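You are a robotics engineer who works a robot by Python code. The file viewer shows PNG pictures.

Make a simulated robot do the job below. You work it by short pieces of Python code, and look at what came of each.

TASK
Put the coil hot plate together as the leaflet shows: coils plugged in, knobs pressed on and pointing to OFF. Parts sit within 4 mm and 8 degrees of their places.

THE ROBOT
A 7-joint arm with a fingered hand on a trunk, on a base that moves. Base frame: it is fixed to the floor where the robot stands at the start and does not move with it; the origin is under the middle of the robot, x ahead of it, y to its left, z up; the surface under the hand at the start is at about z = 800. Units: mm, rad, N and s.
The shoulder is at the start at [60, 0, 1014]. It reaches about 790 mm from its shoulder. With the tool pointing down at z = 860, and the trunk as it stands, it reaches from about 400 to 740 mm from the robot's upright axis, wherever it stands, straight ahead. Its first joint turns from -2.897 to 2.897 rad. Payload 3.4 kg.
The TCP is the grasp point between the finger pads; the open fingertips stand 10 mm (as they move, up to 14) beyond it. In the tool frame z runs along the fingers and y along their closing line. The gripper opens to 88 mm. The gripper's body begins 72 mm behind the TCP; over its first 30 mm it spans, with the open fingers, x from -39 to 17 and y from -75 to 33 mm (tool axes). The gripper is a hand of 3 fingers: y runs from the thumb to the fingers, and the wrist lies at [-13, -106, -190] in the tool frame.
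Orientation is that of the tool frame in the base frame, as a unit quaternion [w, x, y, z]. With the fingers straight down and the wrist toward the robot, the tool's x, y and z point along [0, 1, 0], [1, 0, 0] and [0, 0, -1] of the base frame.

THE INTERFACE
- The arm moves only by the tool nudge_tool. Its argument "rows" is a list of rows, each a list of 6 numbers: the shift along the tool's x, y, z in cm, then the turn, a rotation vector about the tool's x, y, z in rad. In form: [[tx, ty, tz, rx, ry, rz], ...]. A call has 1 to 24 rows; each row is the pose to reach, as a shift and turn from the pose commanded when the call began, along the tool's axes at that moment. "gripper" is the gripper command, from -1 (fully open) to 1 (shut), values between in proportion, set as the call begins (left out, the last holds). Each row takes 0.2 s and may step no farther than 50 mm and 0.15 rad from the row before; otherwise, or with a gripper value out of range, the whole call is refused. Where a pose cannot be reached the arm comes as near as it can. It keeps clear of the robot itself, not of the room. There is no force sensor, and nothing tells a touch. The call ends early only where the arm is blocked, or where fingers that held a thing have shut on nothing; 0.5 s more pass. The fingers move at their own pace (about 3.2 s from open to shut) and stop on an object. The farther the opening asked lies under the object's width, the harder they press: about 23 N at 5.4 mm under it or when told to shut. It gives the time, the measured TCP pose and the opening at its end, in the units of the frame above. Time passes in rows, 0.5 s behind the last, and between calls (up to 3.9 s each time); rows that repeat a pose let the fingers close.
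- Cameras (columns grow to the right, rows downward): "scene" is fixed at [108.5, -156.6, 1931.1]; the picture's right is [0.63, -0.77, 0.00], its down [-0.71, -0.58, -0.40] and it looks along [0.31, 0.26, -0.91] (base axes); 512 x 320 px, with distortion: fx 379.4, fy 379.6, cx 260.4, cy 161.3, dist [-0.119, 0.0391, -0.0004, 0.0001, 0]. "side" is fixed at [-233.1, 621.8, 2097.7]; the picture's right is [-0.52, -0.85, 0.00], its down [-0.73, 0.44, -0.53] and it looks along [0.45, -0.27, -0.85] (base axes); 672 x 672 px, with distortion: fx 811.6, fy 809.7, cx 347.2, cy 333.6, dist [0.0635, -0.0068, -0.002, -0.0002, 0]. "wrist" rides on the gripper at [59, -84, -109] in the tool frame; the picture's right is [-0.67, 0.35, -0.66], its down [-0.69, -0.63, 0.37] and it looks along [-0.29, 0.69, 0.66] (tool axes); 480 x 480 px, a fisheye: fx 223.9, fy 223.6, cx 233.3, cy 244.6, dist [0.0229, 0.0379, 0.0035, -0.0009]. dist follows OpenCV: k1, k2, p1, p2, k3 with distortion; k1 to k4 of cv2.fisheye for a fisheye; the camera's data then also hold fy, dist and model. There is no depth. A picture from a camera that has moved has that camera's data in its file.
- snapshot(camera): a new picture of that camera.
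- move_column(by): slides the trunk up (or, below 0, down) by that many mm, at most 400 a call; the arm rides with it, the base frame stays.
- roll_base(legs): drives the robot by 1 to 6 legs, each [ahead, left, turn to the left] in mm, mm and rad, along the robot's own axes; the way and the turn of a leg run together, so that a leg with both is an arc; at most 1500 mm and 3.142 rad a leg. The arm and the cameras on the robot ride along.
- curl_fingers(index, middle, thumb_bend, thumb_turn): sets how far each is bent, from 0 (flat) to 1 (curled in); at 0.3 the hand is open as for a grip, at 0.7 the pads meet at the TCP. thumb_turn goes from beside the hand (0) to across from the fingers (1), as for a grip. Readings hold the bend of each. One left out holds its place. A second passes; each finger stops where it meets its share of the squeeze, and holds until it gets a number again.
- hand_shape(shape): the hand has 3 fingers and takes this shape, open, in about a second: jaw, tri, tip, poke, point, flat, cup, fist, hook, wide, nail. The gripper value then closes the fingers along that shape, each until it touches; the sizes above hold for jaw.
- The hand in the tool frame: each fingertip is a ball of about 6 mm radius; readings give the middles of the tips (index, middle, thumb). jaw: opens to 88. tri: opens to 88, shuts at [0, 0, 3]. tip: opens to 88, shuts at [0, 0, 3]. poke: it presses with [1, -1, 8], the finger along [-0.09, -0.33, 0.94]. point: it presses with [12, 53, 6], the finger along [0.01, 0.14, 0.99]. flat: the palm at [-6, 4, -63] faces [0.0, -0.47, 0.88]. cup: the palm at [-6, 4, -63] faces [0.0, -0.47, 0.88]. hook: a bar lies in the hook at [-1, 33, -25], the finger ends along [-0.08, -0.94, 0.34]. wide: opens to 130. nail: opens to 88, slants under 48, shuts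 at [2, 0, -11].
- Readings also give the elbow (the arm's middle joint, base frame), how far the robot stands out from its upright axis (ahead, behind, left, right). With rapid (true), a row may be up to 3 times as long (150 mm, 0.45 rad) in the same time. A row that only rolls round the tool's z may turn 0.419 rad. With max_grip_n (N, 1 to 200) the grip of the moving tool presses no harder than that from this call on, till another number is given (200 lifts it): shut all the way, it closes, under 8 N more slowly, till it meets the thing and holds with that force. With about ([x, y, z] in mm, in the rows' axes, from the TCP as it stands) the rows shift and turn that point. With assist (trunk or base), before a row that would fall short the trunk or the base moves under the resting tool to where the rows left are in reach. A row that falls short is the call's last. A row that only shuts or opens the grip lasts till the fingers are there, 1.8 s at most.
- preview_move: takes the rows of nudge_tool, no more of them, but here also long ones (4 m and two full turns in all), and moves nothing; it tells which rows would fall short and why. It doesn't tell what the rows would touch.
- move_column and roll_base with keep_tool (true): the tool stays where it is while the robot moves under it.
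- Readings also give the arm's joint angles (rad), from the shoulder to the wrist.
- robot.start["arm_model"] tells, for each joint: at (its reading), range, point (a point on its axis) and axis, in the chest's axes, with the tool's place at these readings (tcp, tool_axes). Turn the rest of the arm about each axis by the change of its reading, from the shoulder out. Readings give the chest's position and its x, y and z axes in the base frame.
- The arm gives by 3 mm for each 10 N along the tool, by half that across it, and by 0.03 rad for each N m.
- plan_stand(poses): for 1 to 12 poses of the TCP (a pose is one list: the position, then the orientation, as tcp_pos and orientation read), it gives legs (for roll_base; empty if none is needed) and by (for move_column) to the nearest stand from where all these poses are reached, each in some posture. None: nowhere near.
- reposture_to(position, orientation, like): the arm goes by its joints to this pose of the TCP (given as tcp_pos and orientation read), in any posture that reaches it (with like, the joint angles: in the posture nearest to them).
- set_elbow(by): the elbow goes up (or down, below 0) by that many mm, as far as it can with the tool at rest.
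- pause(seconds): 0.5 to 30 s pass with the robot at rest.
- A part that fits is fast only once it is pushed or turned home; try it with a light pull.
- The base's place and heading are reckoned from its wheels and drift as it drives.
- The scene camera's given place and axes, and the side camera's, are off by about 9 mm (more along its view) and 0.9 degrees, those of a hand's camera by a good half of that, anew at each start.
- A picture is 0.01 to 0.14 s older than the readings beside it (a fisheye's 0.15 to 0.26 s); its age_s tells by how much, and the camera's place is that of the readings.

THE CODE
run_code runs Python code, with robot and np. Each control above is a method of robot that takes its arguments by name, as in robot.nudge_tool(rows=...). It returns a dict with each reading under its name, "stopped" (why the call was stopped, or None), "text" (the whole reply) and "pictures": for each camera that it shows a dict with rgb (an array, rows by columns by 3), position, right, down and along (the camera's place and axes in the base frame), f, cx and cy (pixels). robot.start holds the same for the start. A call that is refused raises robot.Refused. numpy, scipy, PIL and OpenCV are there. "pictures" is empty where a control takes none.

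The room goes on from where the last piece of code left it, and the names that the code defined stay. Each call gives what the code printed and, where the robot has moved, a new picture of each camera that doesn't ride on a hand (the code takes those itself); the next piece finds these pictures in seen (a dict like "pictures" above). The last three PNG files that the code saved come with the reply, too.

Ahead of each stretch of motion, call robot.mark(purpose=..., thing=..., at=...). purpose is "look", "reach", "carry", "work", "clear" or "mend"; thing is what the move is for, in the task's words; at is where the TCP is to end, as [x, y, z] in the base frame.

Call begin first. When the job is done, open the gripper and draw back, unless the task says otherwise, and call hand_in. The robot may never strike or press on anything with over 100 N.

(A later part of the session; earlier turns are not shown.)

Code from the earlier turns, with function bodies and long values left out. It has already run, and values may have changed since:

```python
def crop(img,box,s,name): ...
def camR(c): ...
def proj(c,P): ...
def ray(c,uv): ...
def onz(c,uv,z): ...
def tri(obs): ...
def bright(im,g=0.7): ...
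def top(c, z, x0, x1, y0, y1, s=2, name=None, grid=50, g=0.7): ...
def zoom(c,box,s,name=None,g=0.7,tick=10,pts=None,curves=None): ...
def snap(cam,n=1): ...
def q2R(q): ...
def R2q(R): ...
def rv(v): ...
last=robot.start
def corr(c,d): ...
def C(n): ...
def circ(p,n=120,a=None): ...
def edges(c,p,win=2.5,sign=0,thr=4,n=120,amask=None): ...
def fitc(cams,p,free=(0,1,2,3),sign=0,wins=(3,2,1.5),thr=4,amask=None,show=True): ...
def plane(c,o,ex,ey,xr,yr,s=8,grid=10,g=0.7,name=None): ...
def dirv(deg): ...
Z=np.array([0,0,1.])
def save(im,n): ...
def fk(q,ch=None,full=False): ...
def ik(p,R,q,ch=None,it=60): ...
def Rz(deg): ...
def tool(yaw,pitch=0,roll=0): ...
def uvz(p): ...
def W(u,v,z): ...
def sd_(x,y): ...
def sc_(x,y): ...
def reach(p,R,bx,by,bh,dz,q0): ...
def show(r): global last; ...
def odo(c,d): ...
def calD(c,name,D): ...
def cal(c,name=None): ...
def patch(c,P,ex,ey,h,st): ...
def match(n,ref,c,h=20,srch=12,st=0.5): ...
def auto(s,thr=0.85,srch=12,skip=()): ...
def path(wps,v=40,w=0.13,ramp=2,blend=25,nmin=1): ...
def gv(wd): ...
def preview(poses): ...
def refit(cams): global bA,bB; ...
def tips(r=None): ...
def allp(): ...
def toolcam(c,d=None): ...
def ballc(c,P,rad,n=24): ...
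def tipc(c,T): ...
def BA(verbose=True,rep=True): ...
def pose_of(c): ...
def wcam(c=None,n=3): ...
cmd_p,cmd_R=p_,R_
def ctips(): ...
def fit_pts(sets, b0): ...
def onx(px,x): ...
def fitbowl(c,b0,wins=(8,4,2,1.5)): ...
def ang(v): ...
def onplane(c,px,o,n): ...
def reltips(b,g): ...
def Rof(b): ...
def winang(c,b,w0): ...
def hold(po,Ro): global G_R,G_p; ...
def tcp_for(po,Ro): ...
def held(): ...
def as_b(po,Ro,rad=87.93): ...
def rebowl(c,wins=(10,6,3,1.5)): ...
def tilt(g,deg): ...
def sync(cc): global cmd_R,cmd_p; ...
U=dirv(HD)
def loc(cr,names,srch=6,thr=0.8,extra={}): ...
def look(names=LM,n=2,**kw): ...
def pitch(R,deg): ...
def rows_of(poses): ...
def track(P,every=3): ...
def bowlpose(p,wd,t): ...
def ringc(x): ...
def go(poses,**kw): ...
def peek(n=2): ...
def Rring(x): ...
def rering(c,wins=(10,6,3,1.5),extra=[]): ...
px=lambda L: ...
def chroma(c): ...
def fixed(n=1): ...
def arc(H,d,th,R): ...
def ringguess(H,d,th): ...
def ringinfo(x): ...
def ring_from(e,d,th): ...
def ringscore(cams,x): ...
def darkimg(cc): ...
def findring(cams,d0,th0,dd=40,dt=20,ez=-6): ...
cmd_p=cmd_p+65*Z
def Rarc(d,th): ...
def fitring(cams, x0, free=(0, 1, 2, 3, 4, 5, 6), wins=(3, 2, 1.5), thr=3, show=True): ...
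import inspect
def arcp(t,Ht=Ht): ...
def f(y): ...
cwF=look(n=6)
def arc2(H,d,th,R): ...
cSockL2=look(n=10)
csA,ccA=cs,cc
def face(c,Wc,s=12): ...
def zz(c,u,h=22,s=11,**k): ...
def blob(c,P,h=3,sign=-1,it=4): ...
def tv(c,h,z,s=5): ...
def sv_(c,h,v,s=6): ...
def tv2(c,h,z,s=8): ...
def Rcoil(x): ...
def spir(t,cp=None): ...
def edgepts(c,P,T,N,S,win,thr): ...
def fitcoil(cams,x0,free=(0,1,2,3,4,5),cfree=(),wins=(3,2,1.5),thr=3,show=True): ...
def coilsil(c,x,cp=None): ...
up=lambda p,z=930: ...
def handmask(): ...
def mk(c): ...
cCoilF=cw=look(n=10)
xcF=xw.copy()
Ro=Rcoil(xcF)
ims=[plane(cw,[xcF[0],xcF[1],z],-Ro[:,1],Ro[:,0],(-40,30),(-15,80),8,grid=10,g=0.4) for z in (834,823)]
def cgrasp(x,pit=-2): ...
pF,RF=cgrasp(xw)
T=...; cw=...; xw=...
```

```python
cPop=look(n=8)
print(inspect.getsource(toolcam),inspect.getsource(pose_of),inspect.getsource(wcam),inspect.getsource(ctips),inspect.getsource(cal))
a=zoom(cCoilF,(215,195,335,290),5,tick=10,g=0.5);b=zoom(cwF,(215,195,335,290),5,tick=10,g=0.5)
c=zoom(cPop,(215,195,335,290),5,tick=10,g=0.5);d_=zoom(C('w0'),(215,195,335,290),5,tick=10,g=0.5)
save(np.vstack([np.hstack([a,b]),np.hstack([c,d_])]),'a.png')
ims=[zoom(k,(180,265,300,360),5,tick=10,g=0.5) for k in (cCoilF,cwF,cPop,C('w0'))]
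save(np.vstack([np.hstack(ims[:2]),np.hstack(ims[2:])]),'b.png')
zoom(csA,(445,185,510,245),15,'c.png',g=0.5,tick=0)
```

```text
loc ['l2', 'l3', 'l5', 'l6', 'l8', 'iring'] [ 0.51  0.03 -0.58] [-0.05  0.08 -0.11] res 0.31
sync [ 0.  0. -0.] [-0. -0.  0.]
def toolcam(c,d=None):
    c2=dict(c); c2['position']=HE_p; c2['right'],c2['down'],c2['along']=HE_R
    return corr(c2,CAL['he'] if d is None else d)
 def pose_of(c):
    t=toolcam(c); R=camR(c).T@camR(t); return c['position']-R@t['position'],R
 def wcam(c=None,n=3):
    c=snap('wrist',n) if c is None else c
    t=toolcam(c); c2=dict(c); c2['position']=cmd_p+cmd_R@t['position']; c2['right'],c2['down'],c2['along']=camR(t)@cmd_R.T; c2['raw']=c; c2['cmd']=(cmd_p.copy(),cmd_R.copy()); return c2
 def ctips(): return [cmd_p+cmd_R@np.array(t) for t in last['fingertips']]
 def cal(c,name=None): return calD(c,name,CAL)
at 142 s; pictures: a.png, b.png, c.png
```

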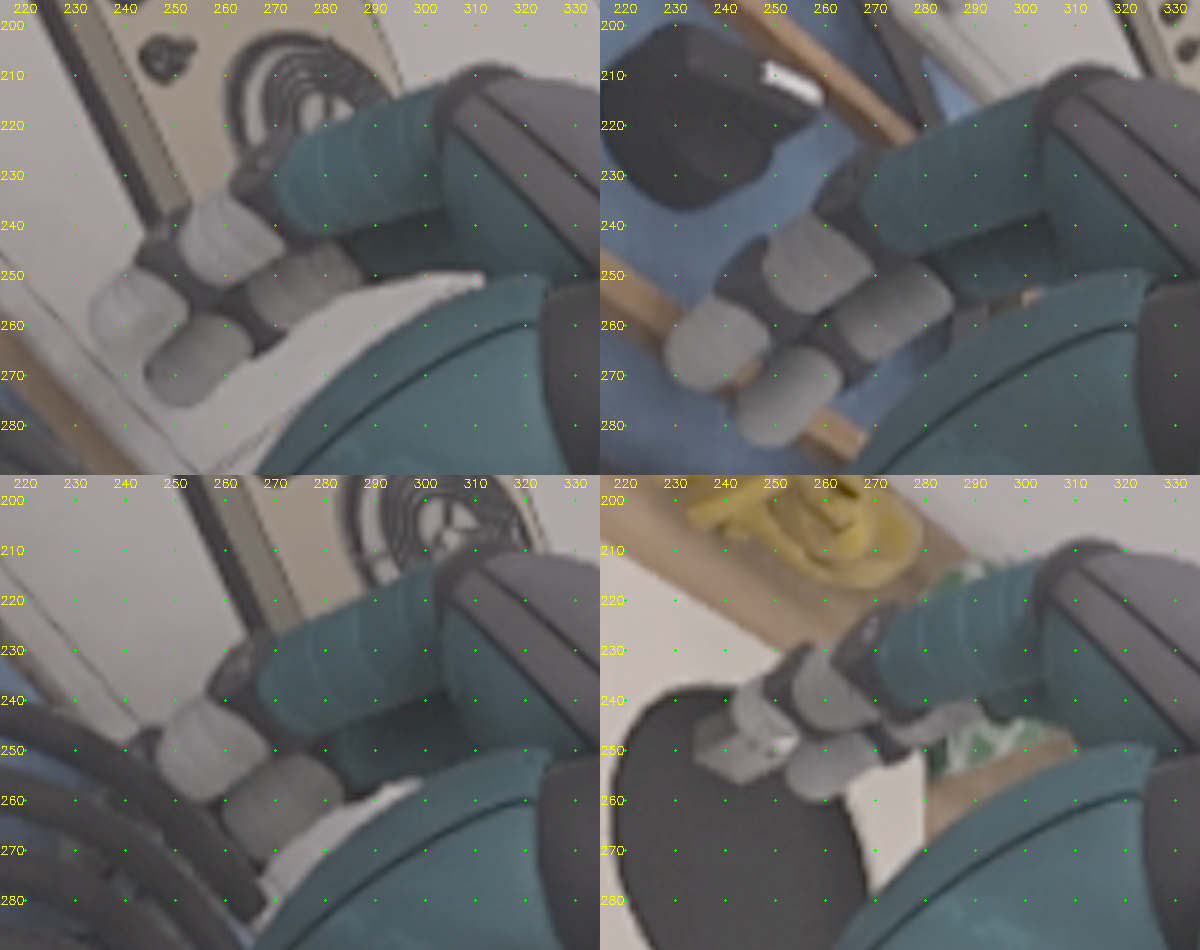

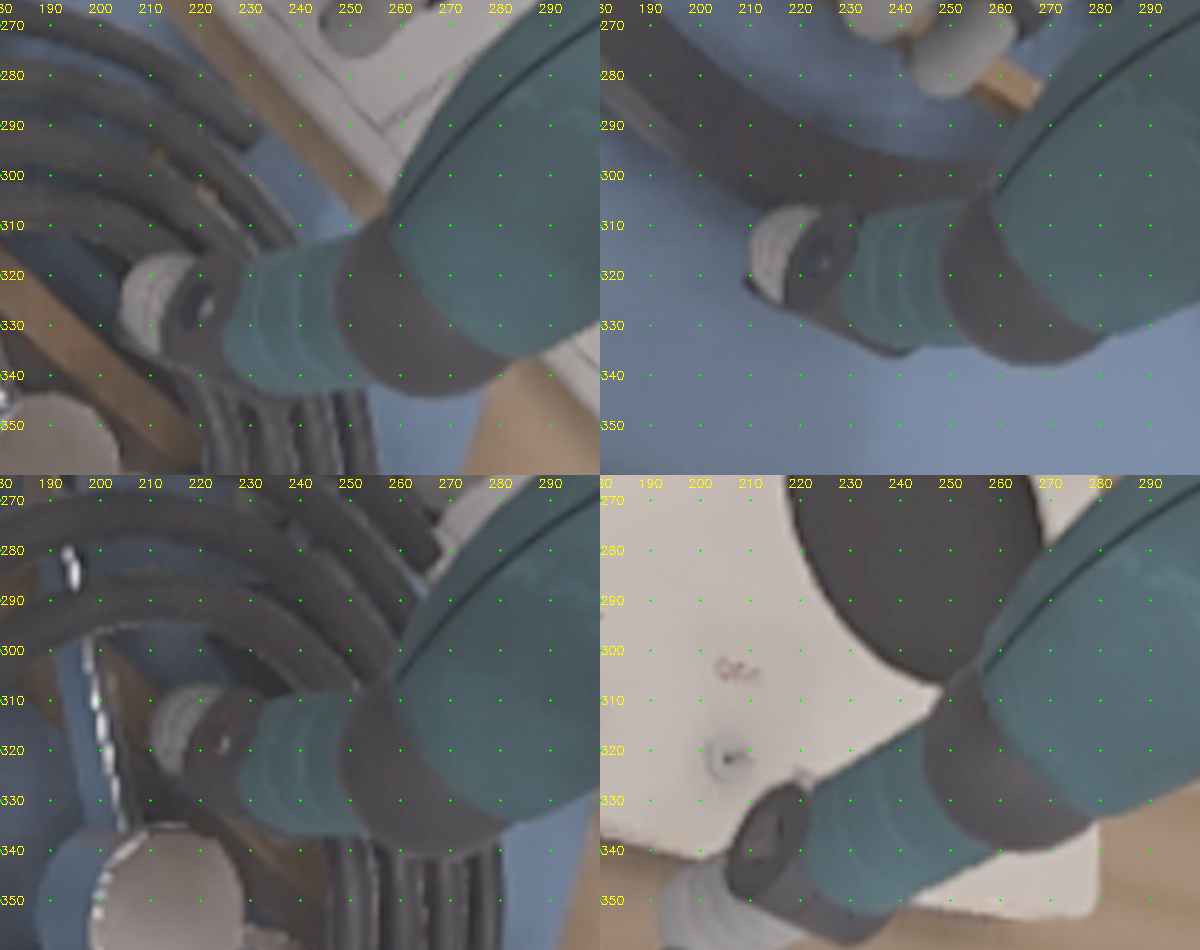

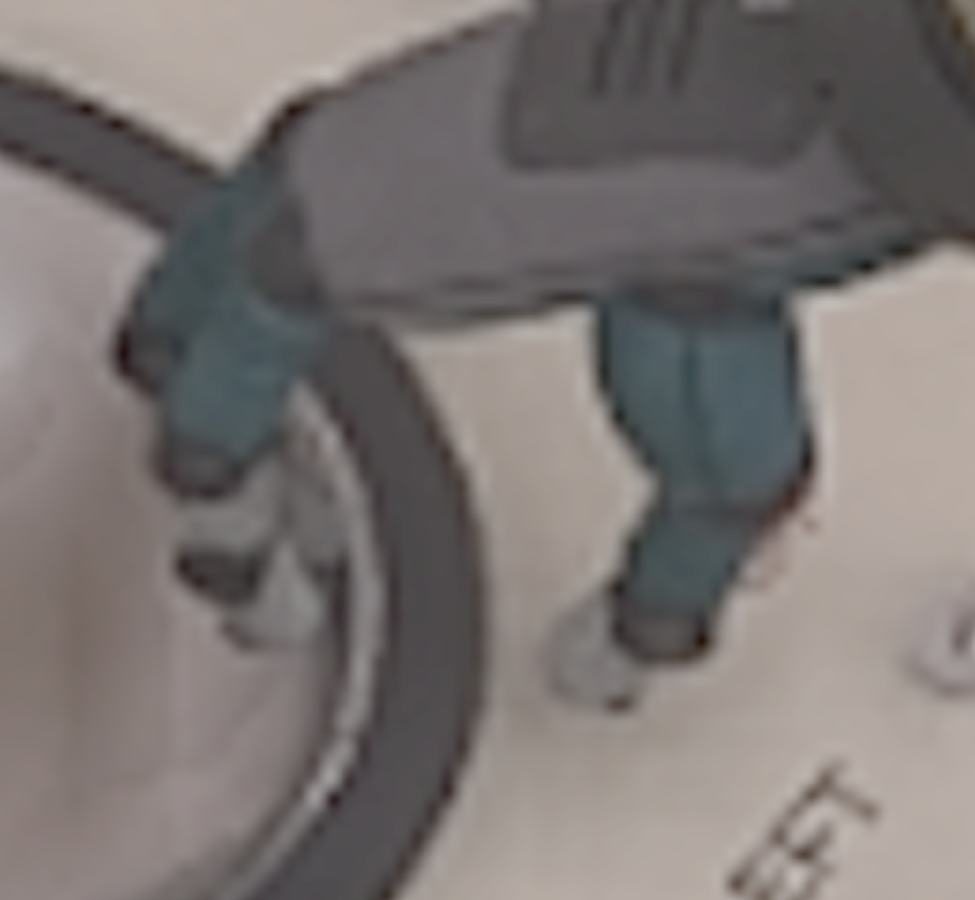

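```python
tc=toolcam(cPop); X=np.array([1.,0,0])
def tp(px,x): return onplane(tc,px,x*X,X).round(1)
print('tips check',proj(tc,np.array([[4.6,30,3.3],[-9.4,28.9,3.3],[-0.1,-29.9,1.8],[5.6,21,4.4],[-1.4,-21.5,3.7],[5,49,2],[0,-50,1]])))
for x in (10,12,14):
    print('x',x,'DIP47',tp((249,240),x),'PIP47',tp((267,225),x),'DIP29',tp((245,246),x),'PIP29',tp((264,229),x),'PIPpop',tp((263,231),x),'DIP88',tp((254,232),x),'PIP88',tp((268,223),x))
for x in (4,6):
    print('axis x',x,'DIP47',tp((251,249),x),'PIP47',tp((270,235),x),'DIP29',tp((247.5,255),x),'PIP29',tp((267,238),x))
for x in (7,9,11):
    print('x',x,'IP47',tp((221,326),x),'IP29',tp((224,317),x),'IPpop',tp((225,319),x),'IP88',tp((214,337),x))
for x in (-1,1):
    print('axis x',x,'IP47',tp((233,329),x),'IP29',tp((236,321),x),'IP88',tp((225,341),x),'MCP47',tp((266,326),x))
def sidev(c,x):
    t=dict(tc); t['rgb']=c['rgb']; return plane(t,[x,0,0],[0,1,0],[0,0,-1],(-70,70),(-20,80),4,grid=10,g=0.5)
save(np.vstack([np.hstack([sidev(cCoilF,5),sidev(cwF,5)]),np.hstack([sidev(cCoilF,0),sidev(C('w0'),0)])]),'a.png')
p_,R_=cSockL2['cmd']
save(np.hstack([plane(csA,p_+R_@[x,0,0],R_[:,1],-R_[:,2],(-70,70),(-20,100),4,grid=10,g=0.5) for x in (5,0)]),'b.png'); print(R_.T@(csA['position']-p_))
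```

```text
tips check [[239.72 257.84]
 [250.82 270.3 ]
 [214.59 325.43]
 [233.97 265.34]
 [219.32 316.31]
 [247.88 241.89]
 [201.8  352.98]]
x 10 DIP47 [10.  39.7 -8. ] PIP47 [ 10.   48.4 -24.1] DIP29 [10.  33.3 -6.4] PIP29 [ 10.   44.4 -22.3] PIPpop [ 10.   41.9 -22.1] DIP88 [10.  49.1 -9.8] PIP88 [ 10.   51.  -24.3]
x 12 DIP47 [ 12.   35.1 -11.9] PIP47 [ 12.   43.4 -27.4] DIP29 [ 12.   28.9 -10.4] PIP29 [ 12.   39.5 -25.7] PIPpop [ 12.   37.2 -25.5] DIP88 [ 12.   44.1 -13.6] PIP88 [ 12.   45.9 -27.6]
x 14 DIP47 [ 14.   30.4 -15.8] PIP47 [ 14.   38.4 -30.6] DIP29 [ 14.   24.4 -14.3] PIP29 [ 14.   34.7 -29. ] PIPpop [ 14.   32.4 -28.8] DIP88 [ 14.   39.1 -17.4] PIP88 [ 14.   40.8 -30.8]
axis x 4 DIP47 [ 4.  36.2 -6.2] PIP47 [  4.   42.8 -23.8] DIP29 [ 4.  29.7 -5.1] PIP29 [  4.   40.5 -21.5]
axis x 6 DIP47 [ 6.  32.1 -9.7] PIP47 [  6.   38.5 -26.8] DIP29 [ 6.  25.8 -8.7] PIP29 [  6.   36.3 -24.6]
x 7 IP47 [  7.  -37.4 -17.5] IP29 [  7.  -31.2 -16.4] IPpop [  7.  -32.9 -18.2] IP88 [  7.  -44.3 -15.7]
x 9 IP47 [  9.  -39.1 -20.8] IP29 [  9.  -33.2 -19.8] IPpop [  9.  -34.8 -21.6] IP88 [  9.  -45.8 -19.1]
x 11 IP47 [ 11.  -40.9 -24.2] IP29 [ 11.  -35.1 -23.1] IPpop [ 11.  -36.7 -24.9] IP88 [ 11.  -47.3 -22.5]
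axis x -1 IP47 [ -1.  -34.2 -17.3] IP29 [ -1.  -28.7 -17. ] IP88 [ -1.  -41.9 -14.7] MCP47 [ -1.  -35.8 -42.3]
axis x 1 IP47 [  1.  -35.8 -20.3] IP29 [  1.  -30.4 -19.9] IP88 [  1.  -43.3 -17.8] MCP47 [  1.  -37.3 -44.5]
[ 1002.86  -124.71 -1209.06]
at 142 s; pictures: a.png, b.png
```

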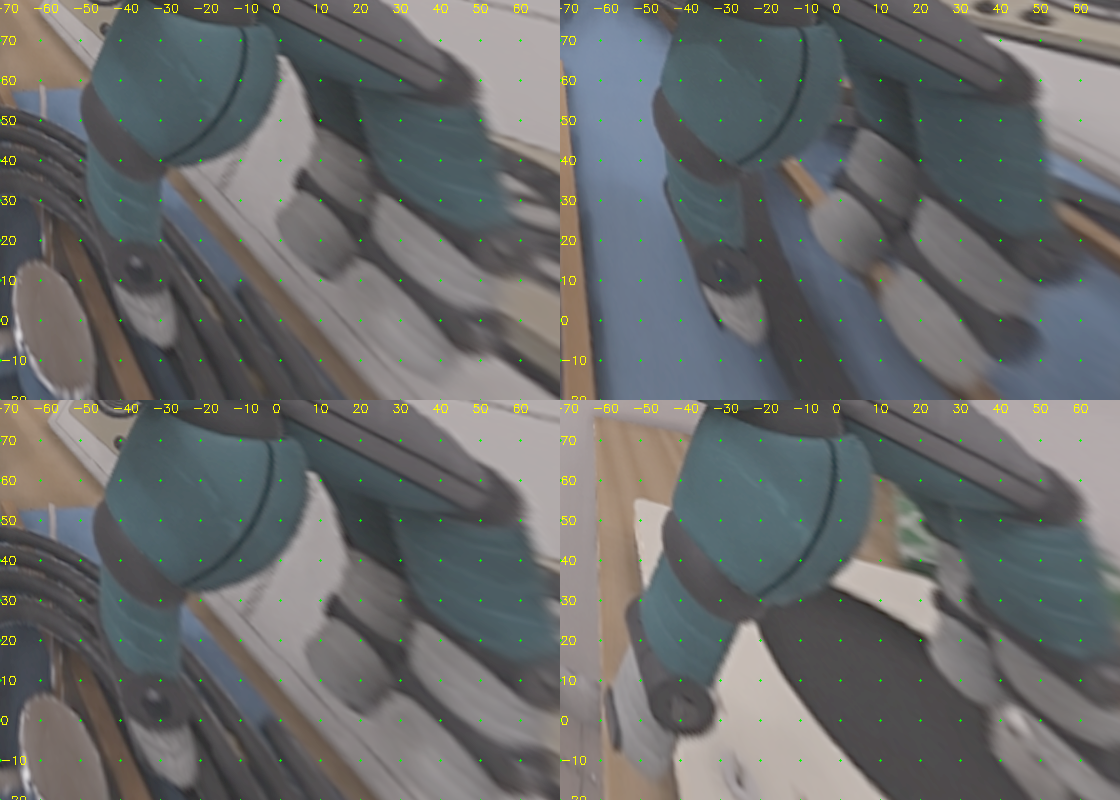

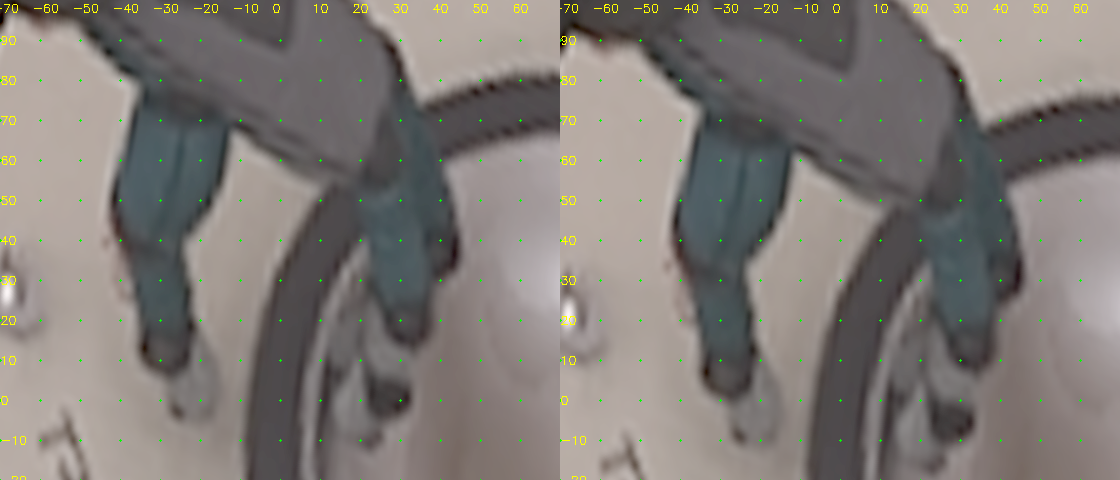

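```python
xPop=xw.copy()
robot.mark(purpose='mend',thing='coil',at=[float(v) for v in cmd_p+2*Z])
p0=cmd_p.copy();R0=cmd_R.copy()
r=go([(p0+2*Z+1*U,R0),(p0+2.5*Z+1.5*U,R0),(p0+3*Z+2*U,R0)],gripper=gv(45))
cw=look(n=3); g_=xPop.copy(); g_[2]=834.8; g_[4:]=0
xw=fitcoil([mk(cw)],g_,wins=(8,6,4,3,2,1.5)); T=[Rcoil(xw).T@(t-xw[:3]) for t in ctips()]; print(T)
zoom(cw,(60,170,340,450),3.5,'c.png',tick=0,g=0.5,curves=[coilsil(cw,xw)[0]])
```

```text
{'stopped': None, 'time_s': 143.4, 'tcp_pos': [607.7, 244.8, 833.4], 'orientation': [0.01, 0.531, 0.847, 0.013], 'grip_width': 47.5, 'bend': [0.5, 0.45, 0.52, 1.0], 'fingertips': [[4.7, 28.1, 2.9], [-9.0, 34.2, 3.2], [0.5, -30.8, 1.7]], 'joint angles': [-0.209, 0.789, -0.115, 1.672, 1.393, 0.04, -1.314], 'robot x, y, heading': [74.1, -35.8, 0.36], 'chest position': [73.4, -35.0, 1077.8]}
rows 3 meas-cmd [ 0.48  1.   -2.28] [-0.02 -0.11 -0.05]
loc ['l2', 'l3', 'l5', 'l6', 'l8', 'iring'] [-0.45 -0.01 -0.27] [-0.03  0.13 -0.04] res 0.26
sync [ 1.44  0.66 -1.73] [0.12 0.1  0.08]
[564.48 220.36 834.67] yaw 14.50 back-up 0.24 left-up 0.18  [263] med 0.20 sd [0.05 0.07 0.08]
[array([75.47, 22.46, -3.15]), array([84.18, 10.25, -3.27]), array([18.57,  6.64, -3.46])]
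at 143 s; pictures: scene, side, c.png
```

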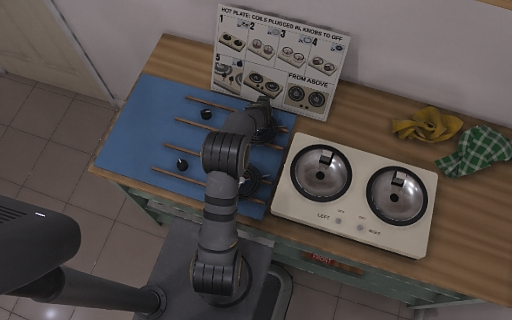

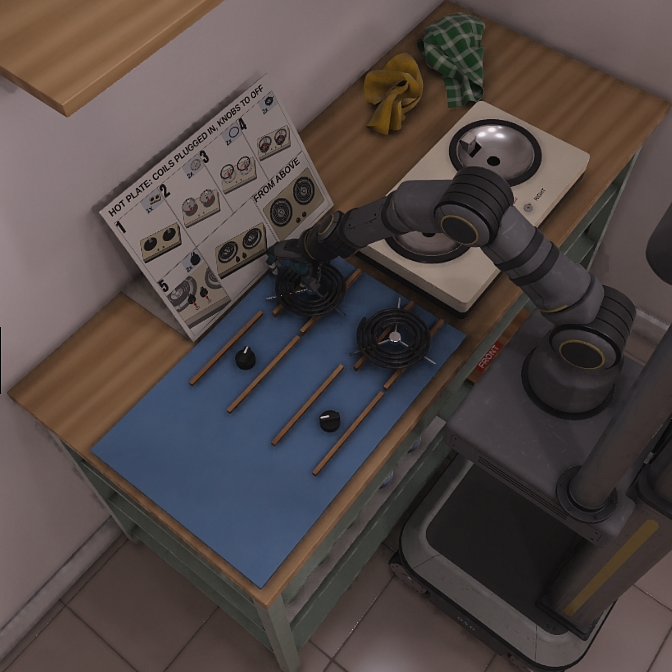

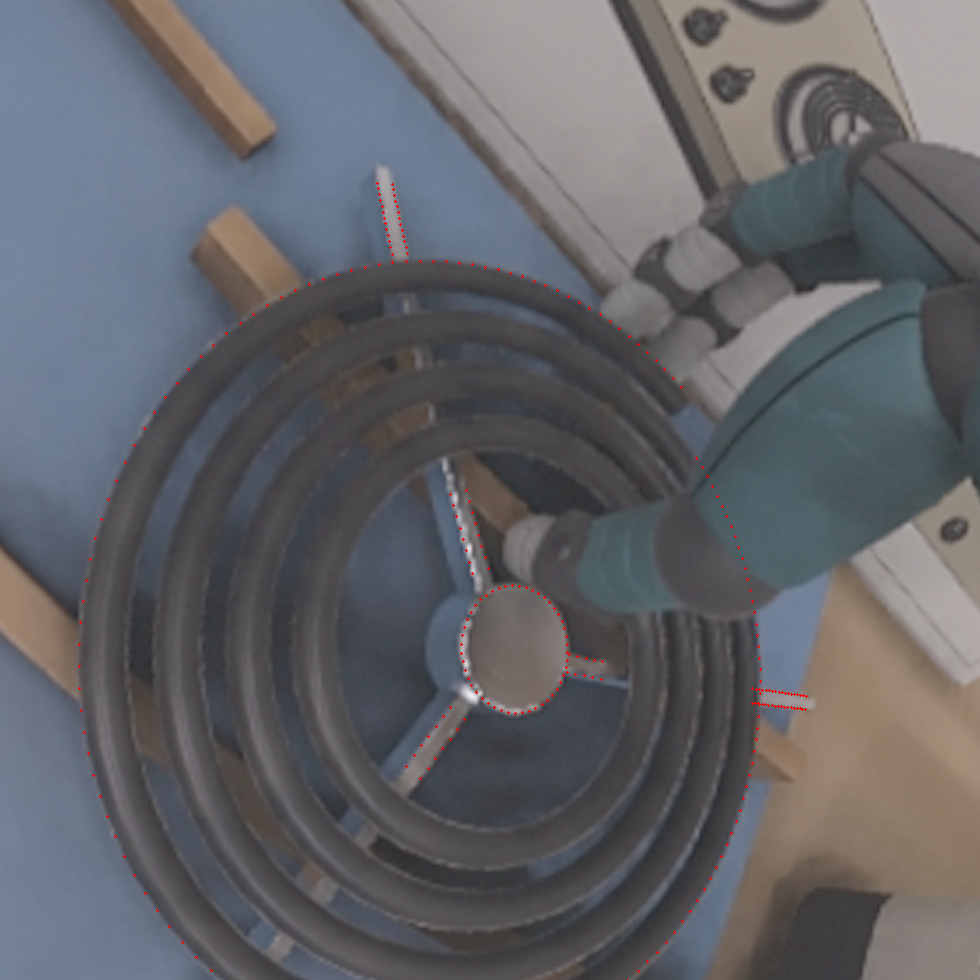

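```python
xcF=xw.copy(); xcF[4:]=0
def hgrasp(x):
    R=tool(np.degrees(x[3])-58); return x[:3]-R@[-1.2,0,0],R
pg,Rg=hgrasp(xcF); print(pg)
robot.mark(purpose='reach',thing='coil',at=[float(v) for v in pg])
r=go([(cmd_p+9*Z,cmd_R),(cmd_p+18*Z-1*U,cmd_R)])
P=path([(pg+22*Z,Rg),(pg+15*Z,Rg)],v=20,ramp=2,blend=10); print(len(P)); track(P)
r=go(P,gripper=gv(26))
cw=look(n=3)
xw=fitcoil([mk(cw)],xcF,wins=(4,3,2,1.5))
def armtips(x): return np.array([(Rcoil(x)@Rz(-60)).T@(t-x[:3]) for t in ctips()])
print(armtips(xw))
zoom(cw,(0,0,480,480),2,'c.png',tick=0,g=0.5,curves=[coilsil(cw,xw)[0]])
```

```text
[565.31 221.23 834.67]
{'stopped': None, 'time_s': 144.4, 'tcp_pos': [606.4, 242.8, 851.9], 'orientation': [0.01, 0.531, 0.847, 0.013], 'grip_width': 45.5, 'bend': [0.5, 0.49, 0.5, 1.0], 'fingertips': [[4.7, 28.1, 2.9], [-8.5, 28.9, 3.0], [0.1, -29.0, 1.4]], 'joint angles': [-0.347, 0.756, -0.29, 1.689, 1.312, 0.131, -1.154], 'robot x, y, heading': [74.1, -35.8, 0.36], 'chest position': [73.4, -35.0, 1077.8]}
rows 2 meas-cmd [-1.33 -1.31 -0.05] [-0.14 -0.21 -0.13]
12
1 [-0.42  0.76 -0.36  1.7   1.29  0.14 -1.05] 0.0
4 [-0.92  0.97 -0.91  1.73  1.15  0.28 -0.28] 0.0
7 [-1.15  1.29 -1.24  1.67  1.03  0.6   0.44] 0.0
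10 [-1.18  1.45 -1.37  1.55  0.93  0.93  0.95] 0.0
12 [-1.17  1.48 -1.37  1.52  0.92  0.96  1.  ] 0.0
{'stopped': None, 'time_s': 147.1, 'tcp_pos': [564.8, 219.9, 849.5], 'orientation': [-0.001, 0.919, 0.394, 0.0], 'grip_width': 25.9, 'bend': [0.59, 0.58, 0.58, 1.0], 'fingertips': [[5.0, 18.4, 2.8], [-8.5, 18.2, 4.8], [0.3, -19.6, 1.2]], 'joint angles': [-1.164, 1.468, -1.363, 1.531, 0.916, 0.949, 1.004], 'robot x, y, heading': [74.1, -35.8, 0.36], 'chest position': [73.0, -35.0, 1079.2]}
rows 12 meas-cmd [-0.51 -1.33 -0.17] [ 0.11  0.05 -0.09]
loc ['lcL', 'lcR', 'l4', 'l7'] [-0.09 -2.06 -0.23] [-0.2  -0.02  0.12] res 0.25
sync [ 0.24 -0.13  2.91] [ 0.18 -0.07  0.16]
[564.22 221.27 834.69] yaw 14.39 back-up 0.41 left-up 0.82  [188] med 0.12 sd [0.06 0.08 0.12]
[[ 19.1    6.76  15.17]
 [ 19.45  -6.75  13.31]
 [-18.69   0.58  16.55]]
at 147 s; pictures: scene, side, c.png
```

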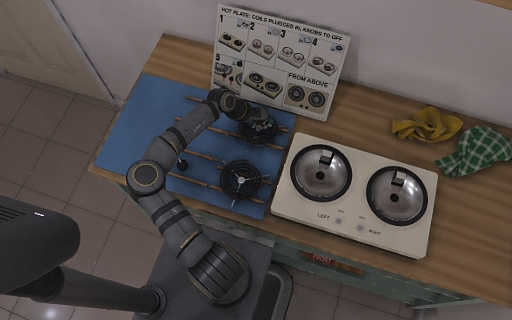

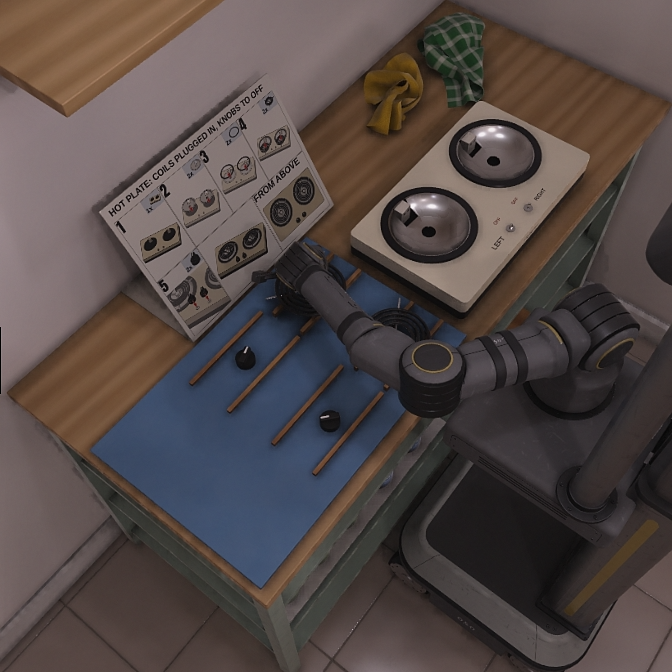

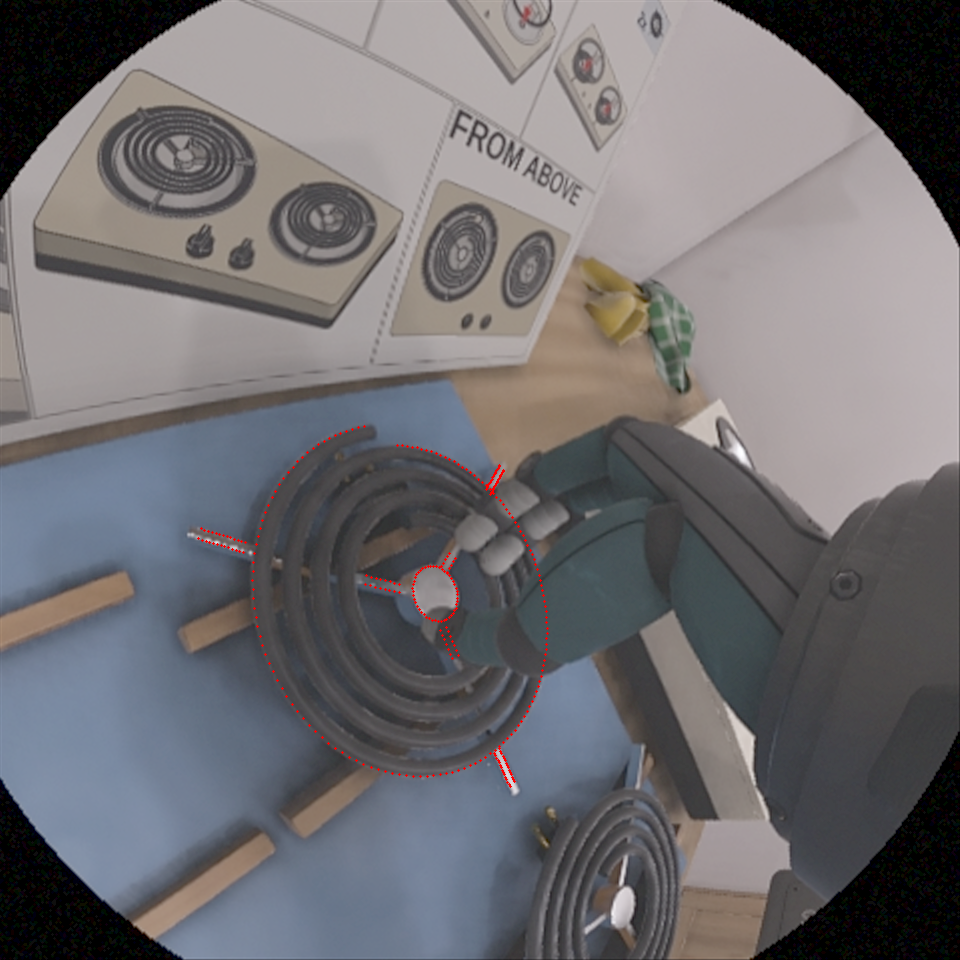

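```python
xcF=fitcoil([mk(cw)],xcF,free=(0,1,2,3))
def hgrasp(x):
    R=tool(np.degrees(x[3])-58,-2); return x[:3]-R@[-1.2,0,0]-0.3*Z,R
pg,Rg=hgrasp(xcF); print(pg-cmd_p)
r=go(path([(pg+6*Z,Rg)],v=8,ramp=1))
cw=look(n=3)
xw=fitcoil([mk(cw)],xcF,free=(0,1,2,3),wins=(4,3,2,1.5))
print(armtips(xw)); print(hgrasp(xw)[0]-cmd_p)
zoom(cw,(170,210,310,350),7,'c.png',tick=0,g=0.5)
```

```text
[564.34 221.25 834.48] yaw 14.13 back-up 0.00 left-up 0.00  [189] med 0.19 sd [0.06 0.1  0.13]
[ -0.37   1.01 -18.4 ]
{'stopped': None, 'time_s': 148.3, 'tcp_pos': [564.6, 222.5, 838.9], 'orientation': [0.017, 0.921, 0.39, 0.007], 'grip_width': 26.1, 'bend': [0.59, 0.59, 0.58, 1.0], 'fingertips': [[5.0, 18.4, 2.8], [-8.6, 18.2, 2.5], [-0.1, -18.5, 1.9]], 'joint angles': [-1.175, 1.517, -1.36, 1.508, 0.902, 0.946, 1.061], 'robot x, y, heading': [74.1, -35.8, 0.36], 'chest position': [72.9, -35.2, 1079.2]}
rows 3 meas-cmd [-0.58  0.39 -1.28] [-0.09 -0.06 -0.23]
loc ['lcL', 'lcR', 'l4', 'l7'] [ 0.32 -0.49 -0.02] [ 0.01  0.   -0.03] res 0.33
sync [ 0.29 -0.33 -0.35] [-0.15 -0.07 -0.23]
[564.7  220.39 834.24] yaw 14.29 back-up 0.00 left-up 0.00  [175] med 0.19 sd [0.06 0.1  0.1 ]
[[ 17.88   7.03   3.48]
 [ 18.05  -6.57   3.78]
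 [-18.87   0.9    2.99]]
[ 0.07 -0.53 -5.89]
at 148 s; pictures: scene, side, c.png
```

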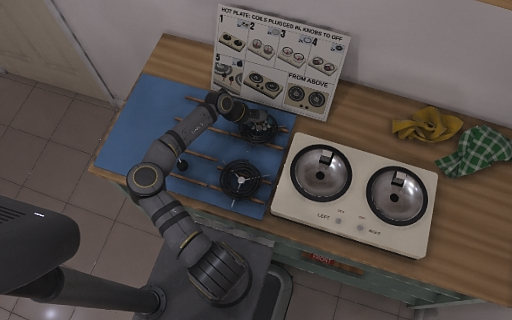

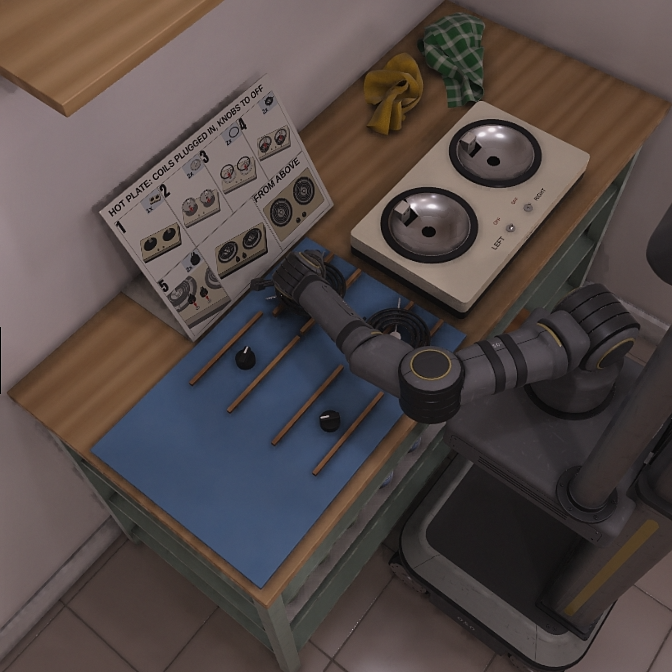

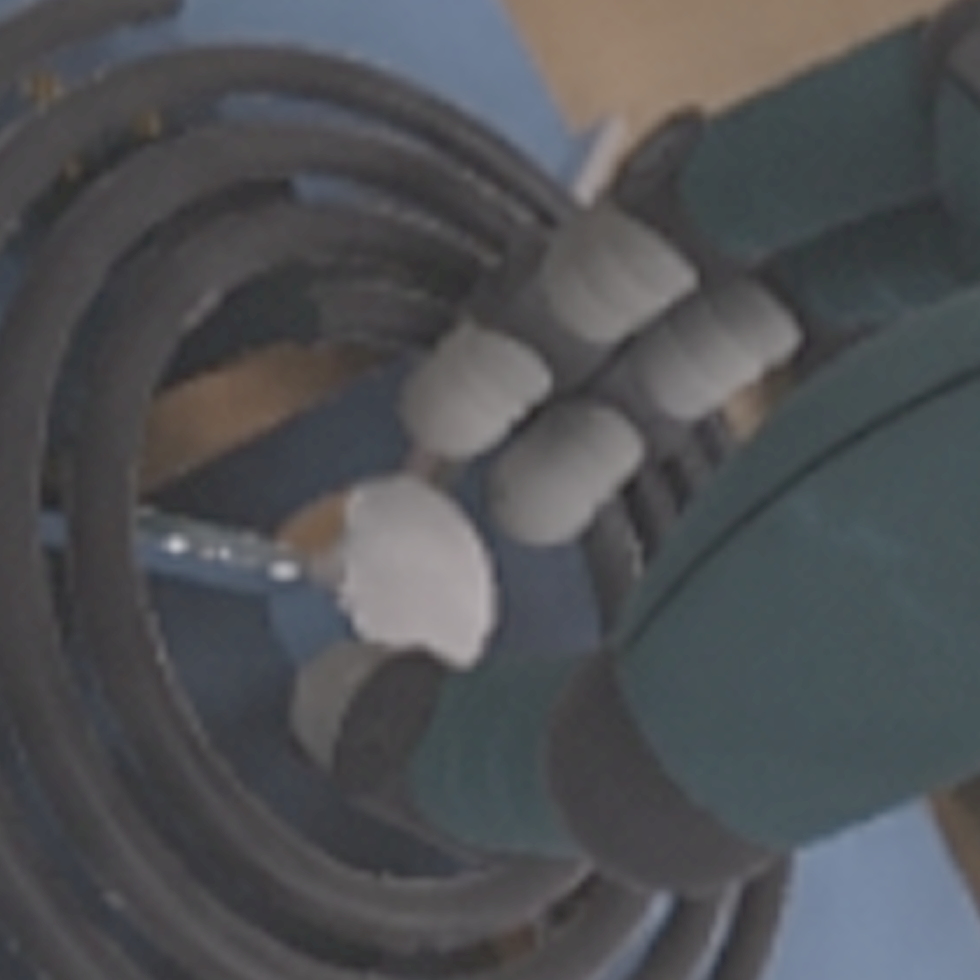

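```python
xcF=xw.copy(); pg,Rg=hgrasp(xcF); pg=pg-1.3*Z
r=go([((cmd_p+pg)/2,Rg),(pg,Rg),(pg,Rg)])
cw=look(n=2); xw=fitcoil([mk(cw)],xcF,free=(0,1,2,3)); T=armtips(xw); print(T)
if T[:,2].max()<-2.0:
    r=go([(cmd_p,cmd_R)],gripper=1,max_grip_n=22)
    cw=look(n=3); xw=fitcoil([mk(cw)],xw,wins=(6,4,3,2,1.5)); print(armtips(xw))
zoom(cw,(110,180,330,400),4.5,'c.png',tick=0,g=0.5)
```

```text
{'stopped': None, 'time_s': 149.6, 'tcp_pos': [565.0, 223.1, 836.3], 'orientation': [0.018, 0.918, 0.396, 0.009], 'grip_width': 24.1, 'bend': [0.59, 0.61, 0.59, 1.0], 'fingertips': [[4.9, 17.8, 4.1], [-8.5, 16.2, 2.8], [-0.1, -18.5, 1.9]], 'joint angles': [-1.173, 1.517, -1.353, 1.508, 0.906, 0.93, 1.054], 'robot x, y, heading': [74.1, -35.8, 0.36], 'chest position': [70.9, -34.1, 1079.6]}
rows 3 meas-cmd [-0.53  1.85  3.66] [-0.11 -0.31  0.38]
loc ['lcL', 'lcR', 'l4', 'l7'] [ 0.   -0.4  -0.02] [ 0.01  0.02 -0.02] res 0.35
sync [-0.03  1.03  5.36] [ 0.01 -0.11  0.3 ]
[564.13 220.39 834.72] yaw 14.34 back-up 0.00 left-up 0.00  [173] med 0.21 sd [0.06 0.1  0.11]
[[ 17.33   7.92  -0.16]
 [ 16.22  -5.54   1.06]
 [-18.8    1.49   0.71]]
at 150 s; pictures: scene, side, c.png
```

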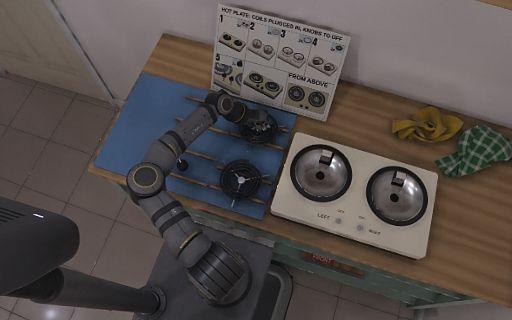

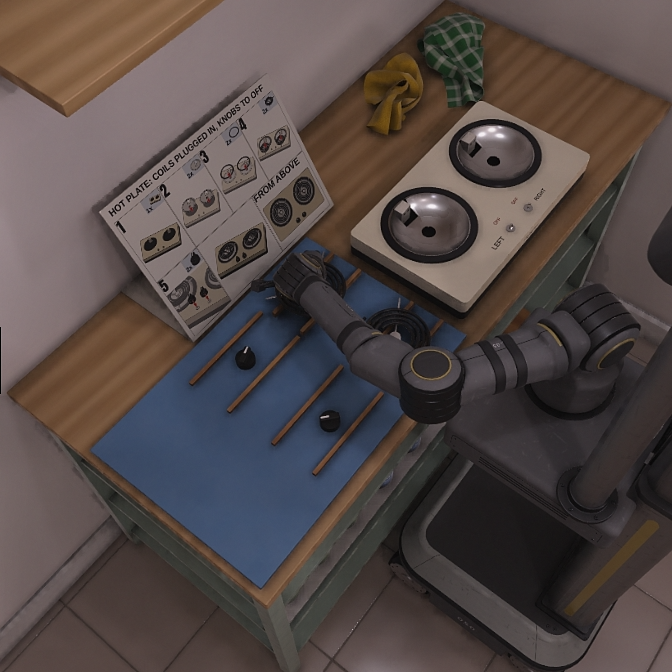

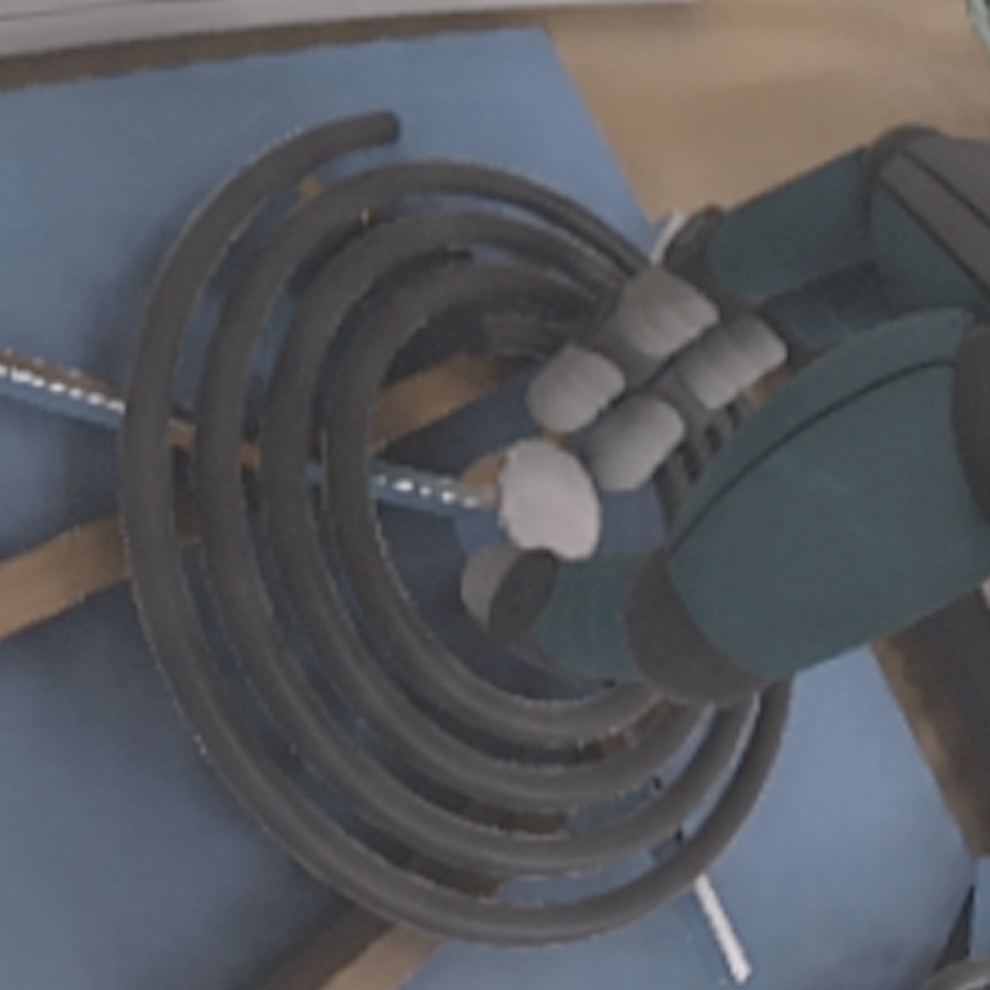

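```python
xcF=xw.copy()
Rn=pitch(cmd_R,-5); print(Rn[:,1])
piv=np.array([-1.8,17,3]); pn=cmd_p+cmd_R@piv-Rn@piv+2.3*Z-0.8*cmd_R[:,0]
r=go([(pn,Rn),(pn,Rn)])
cw=look(n=3); xw=fitcoil([mk(cw)],xcF,free=(0,1,2,3)); T=armtips(xw); print(T)
zoom(cw,(170,210,310,350),7,'c.png',tick=0,g=0.5)
```

```text
[ 0.72 -0.68  0.12]
{'stopped': None, 'time_s': 150.6, 'tcp_pos': [564.6, 222.6, 836.5], 'orientation': [0.055, 0.917, 0.393, 0.027], 'grip_width': 21.1, 'bend': [0.59, 0.59, 0.61, 1.0], 'fingertips': [[5.3, 18.2, 3.7], [-8.7, 18.2, 3.9], [0.0, -17.6, 2.6]], 'joint angles': [-1.218, 1.573, -1.377, 1.515, 0.873, 0.923, 1.124], 'robot x, y, heading': [74.1, -35.8, 0.36], 'chest position': [71.2, -34.1, 1079.6]}
rows 2 meas-cmd [-0.25  0.79 -2.31] [ 0.24 -0.15 -0.18]
loc ['lcL', 'lcR', 'l4', 'l7'] [ 0.21 -1.09 -0.85] [-0.04 -0.   -0.08] res 0.33
sync [ 0.38 -0.11 -0.93] [ 0.19  0.01 -0.08]
[564.24 219.87 834.53] yaw 14.20 back-up 0.00 left-up 0.00  [184] med 0.22 sd [0.07 0.09 0.1 ]
[[ 17.66   8.03   1.9 ]
 [ 18.25  -5.96   1.65]
 [-17.76   1.31  -1.36]]
at 151 s; pictures: scene, side, c.png
```

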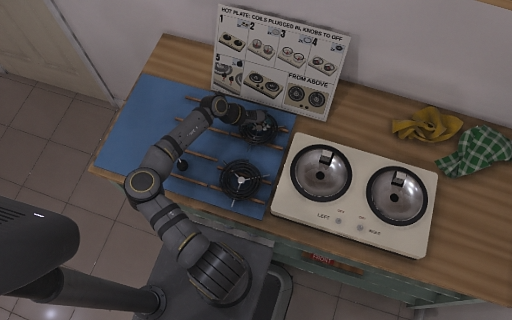

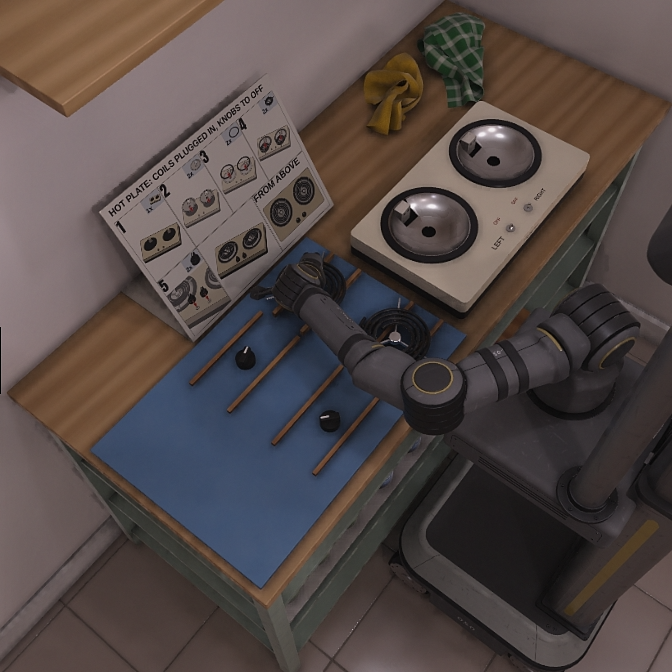

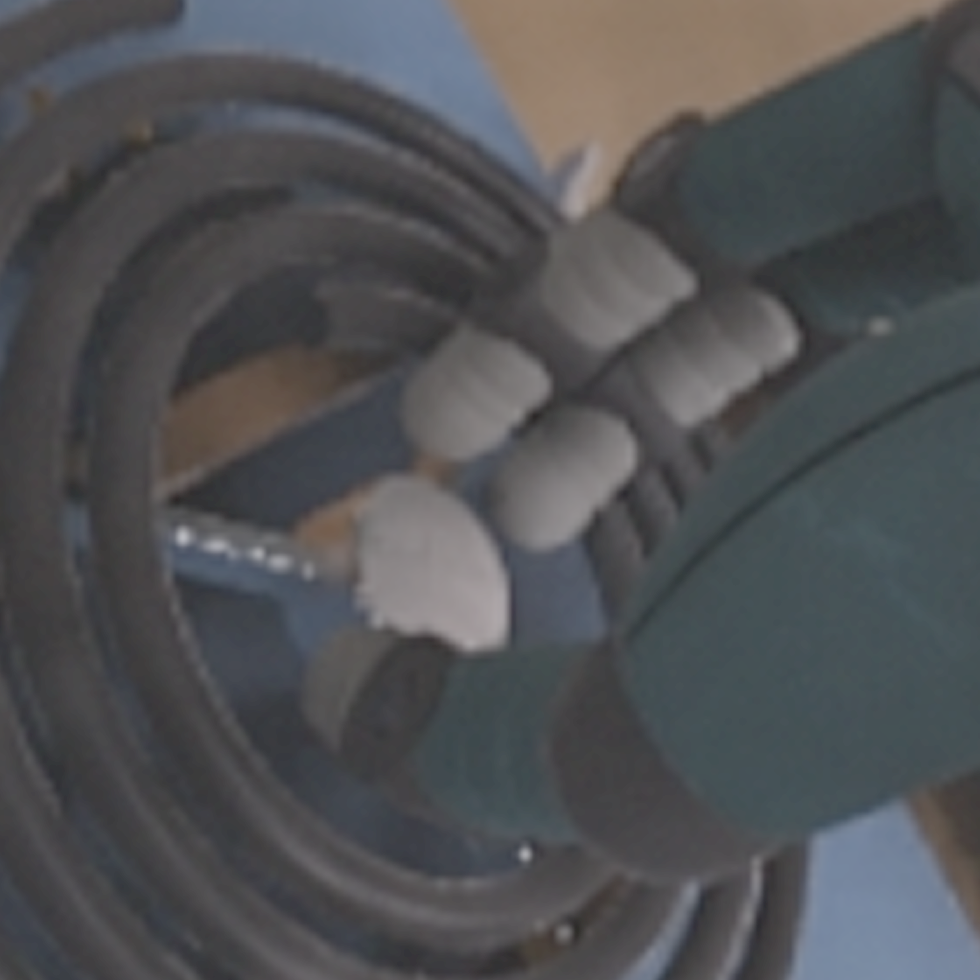

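```python
xcF=xw.copy()
Rn=pitch(cmd_R,3)
piv=np.array([0,-17,2]); pn=cmd_p+cmd_R@piv-Rn@piv+0.5*Z-0.9*cmd_R[:,0]
r=go([((cmd_p+pn)/2,pitch(cmd_R,1.5)),(pn,Rn),(pn,Rn),(pn,Rn)],gripper=1,max_grip_n=3)
cw=look(n=3); xw=fitcoil([mk(cw)],xcF); xw=fitcoil([mk(cw)],xcF,free=(0,1,2,3)); T=armtips(xw); print(T)
zoom(cw,(170,210,310,350),7,'c.png',tick=0,g=0.5)
```

```text
{'stopped': None, 'time_s': 151.6, 'tcp_pos': [563.7, 221.2, 835.3], 'orientation': [0.037, 0.918, 0.395, 0.013], 'grip_width': 16.6, 'bend': [0.62, 0.63, 0.63, 1.0], 'fingertips': [[5.2, 15.3, 3.3], [-9.7, 13.4, 3.6], [0.2, -14.6, 3.3]], 'joint angles': [-1.196, 1.543, -1.358, 1.513, 0.885, 0.925, 1.087], 'robot x, y, heading': [74.0, -35.8, 0.36], 'chest position': [71.1, -33.9, 1079.5]}
rows 4 meas-cmd [-1.05  0.29 -2.2 ] [-0.75 -0.04  0.04]
loc ['lcL', 'lcR', 'l4', 'l7'] [-0.05 -0.53 -0.26] [-0.02  0.02 -0.03] res 0.37
sync [-0.44  0.7  -1.67] [-0.64  0.06  0.1 ]
[563.9  220.41 835.  ] yaw 14.43 back-up 0.20 left-up 0.77  [175] med 0.19 sd [0.06 0.09 0.1 ]
[563.97 220.28 834.91] yaw 14.13 back-up 0.00 left-up 0.00  [174] med 0.21 sd [0.06 0.11 0.1 ]
[[ 14.55   7.02  -1.23]
 [ 13.32  -7.95  -1.6 ]
 [-15.02   0.72  -3.47]]
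at 152 s; pictures: scene, side, c.png
```

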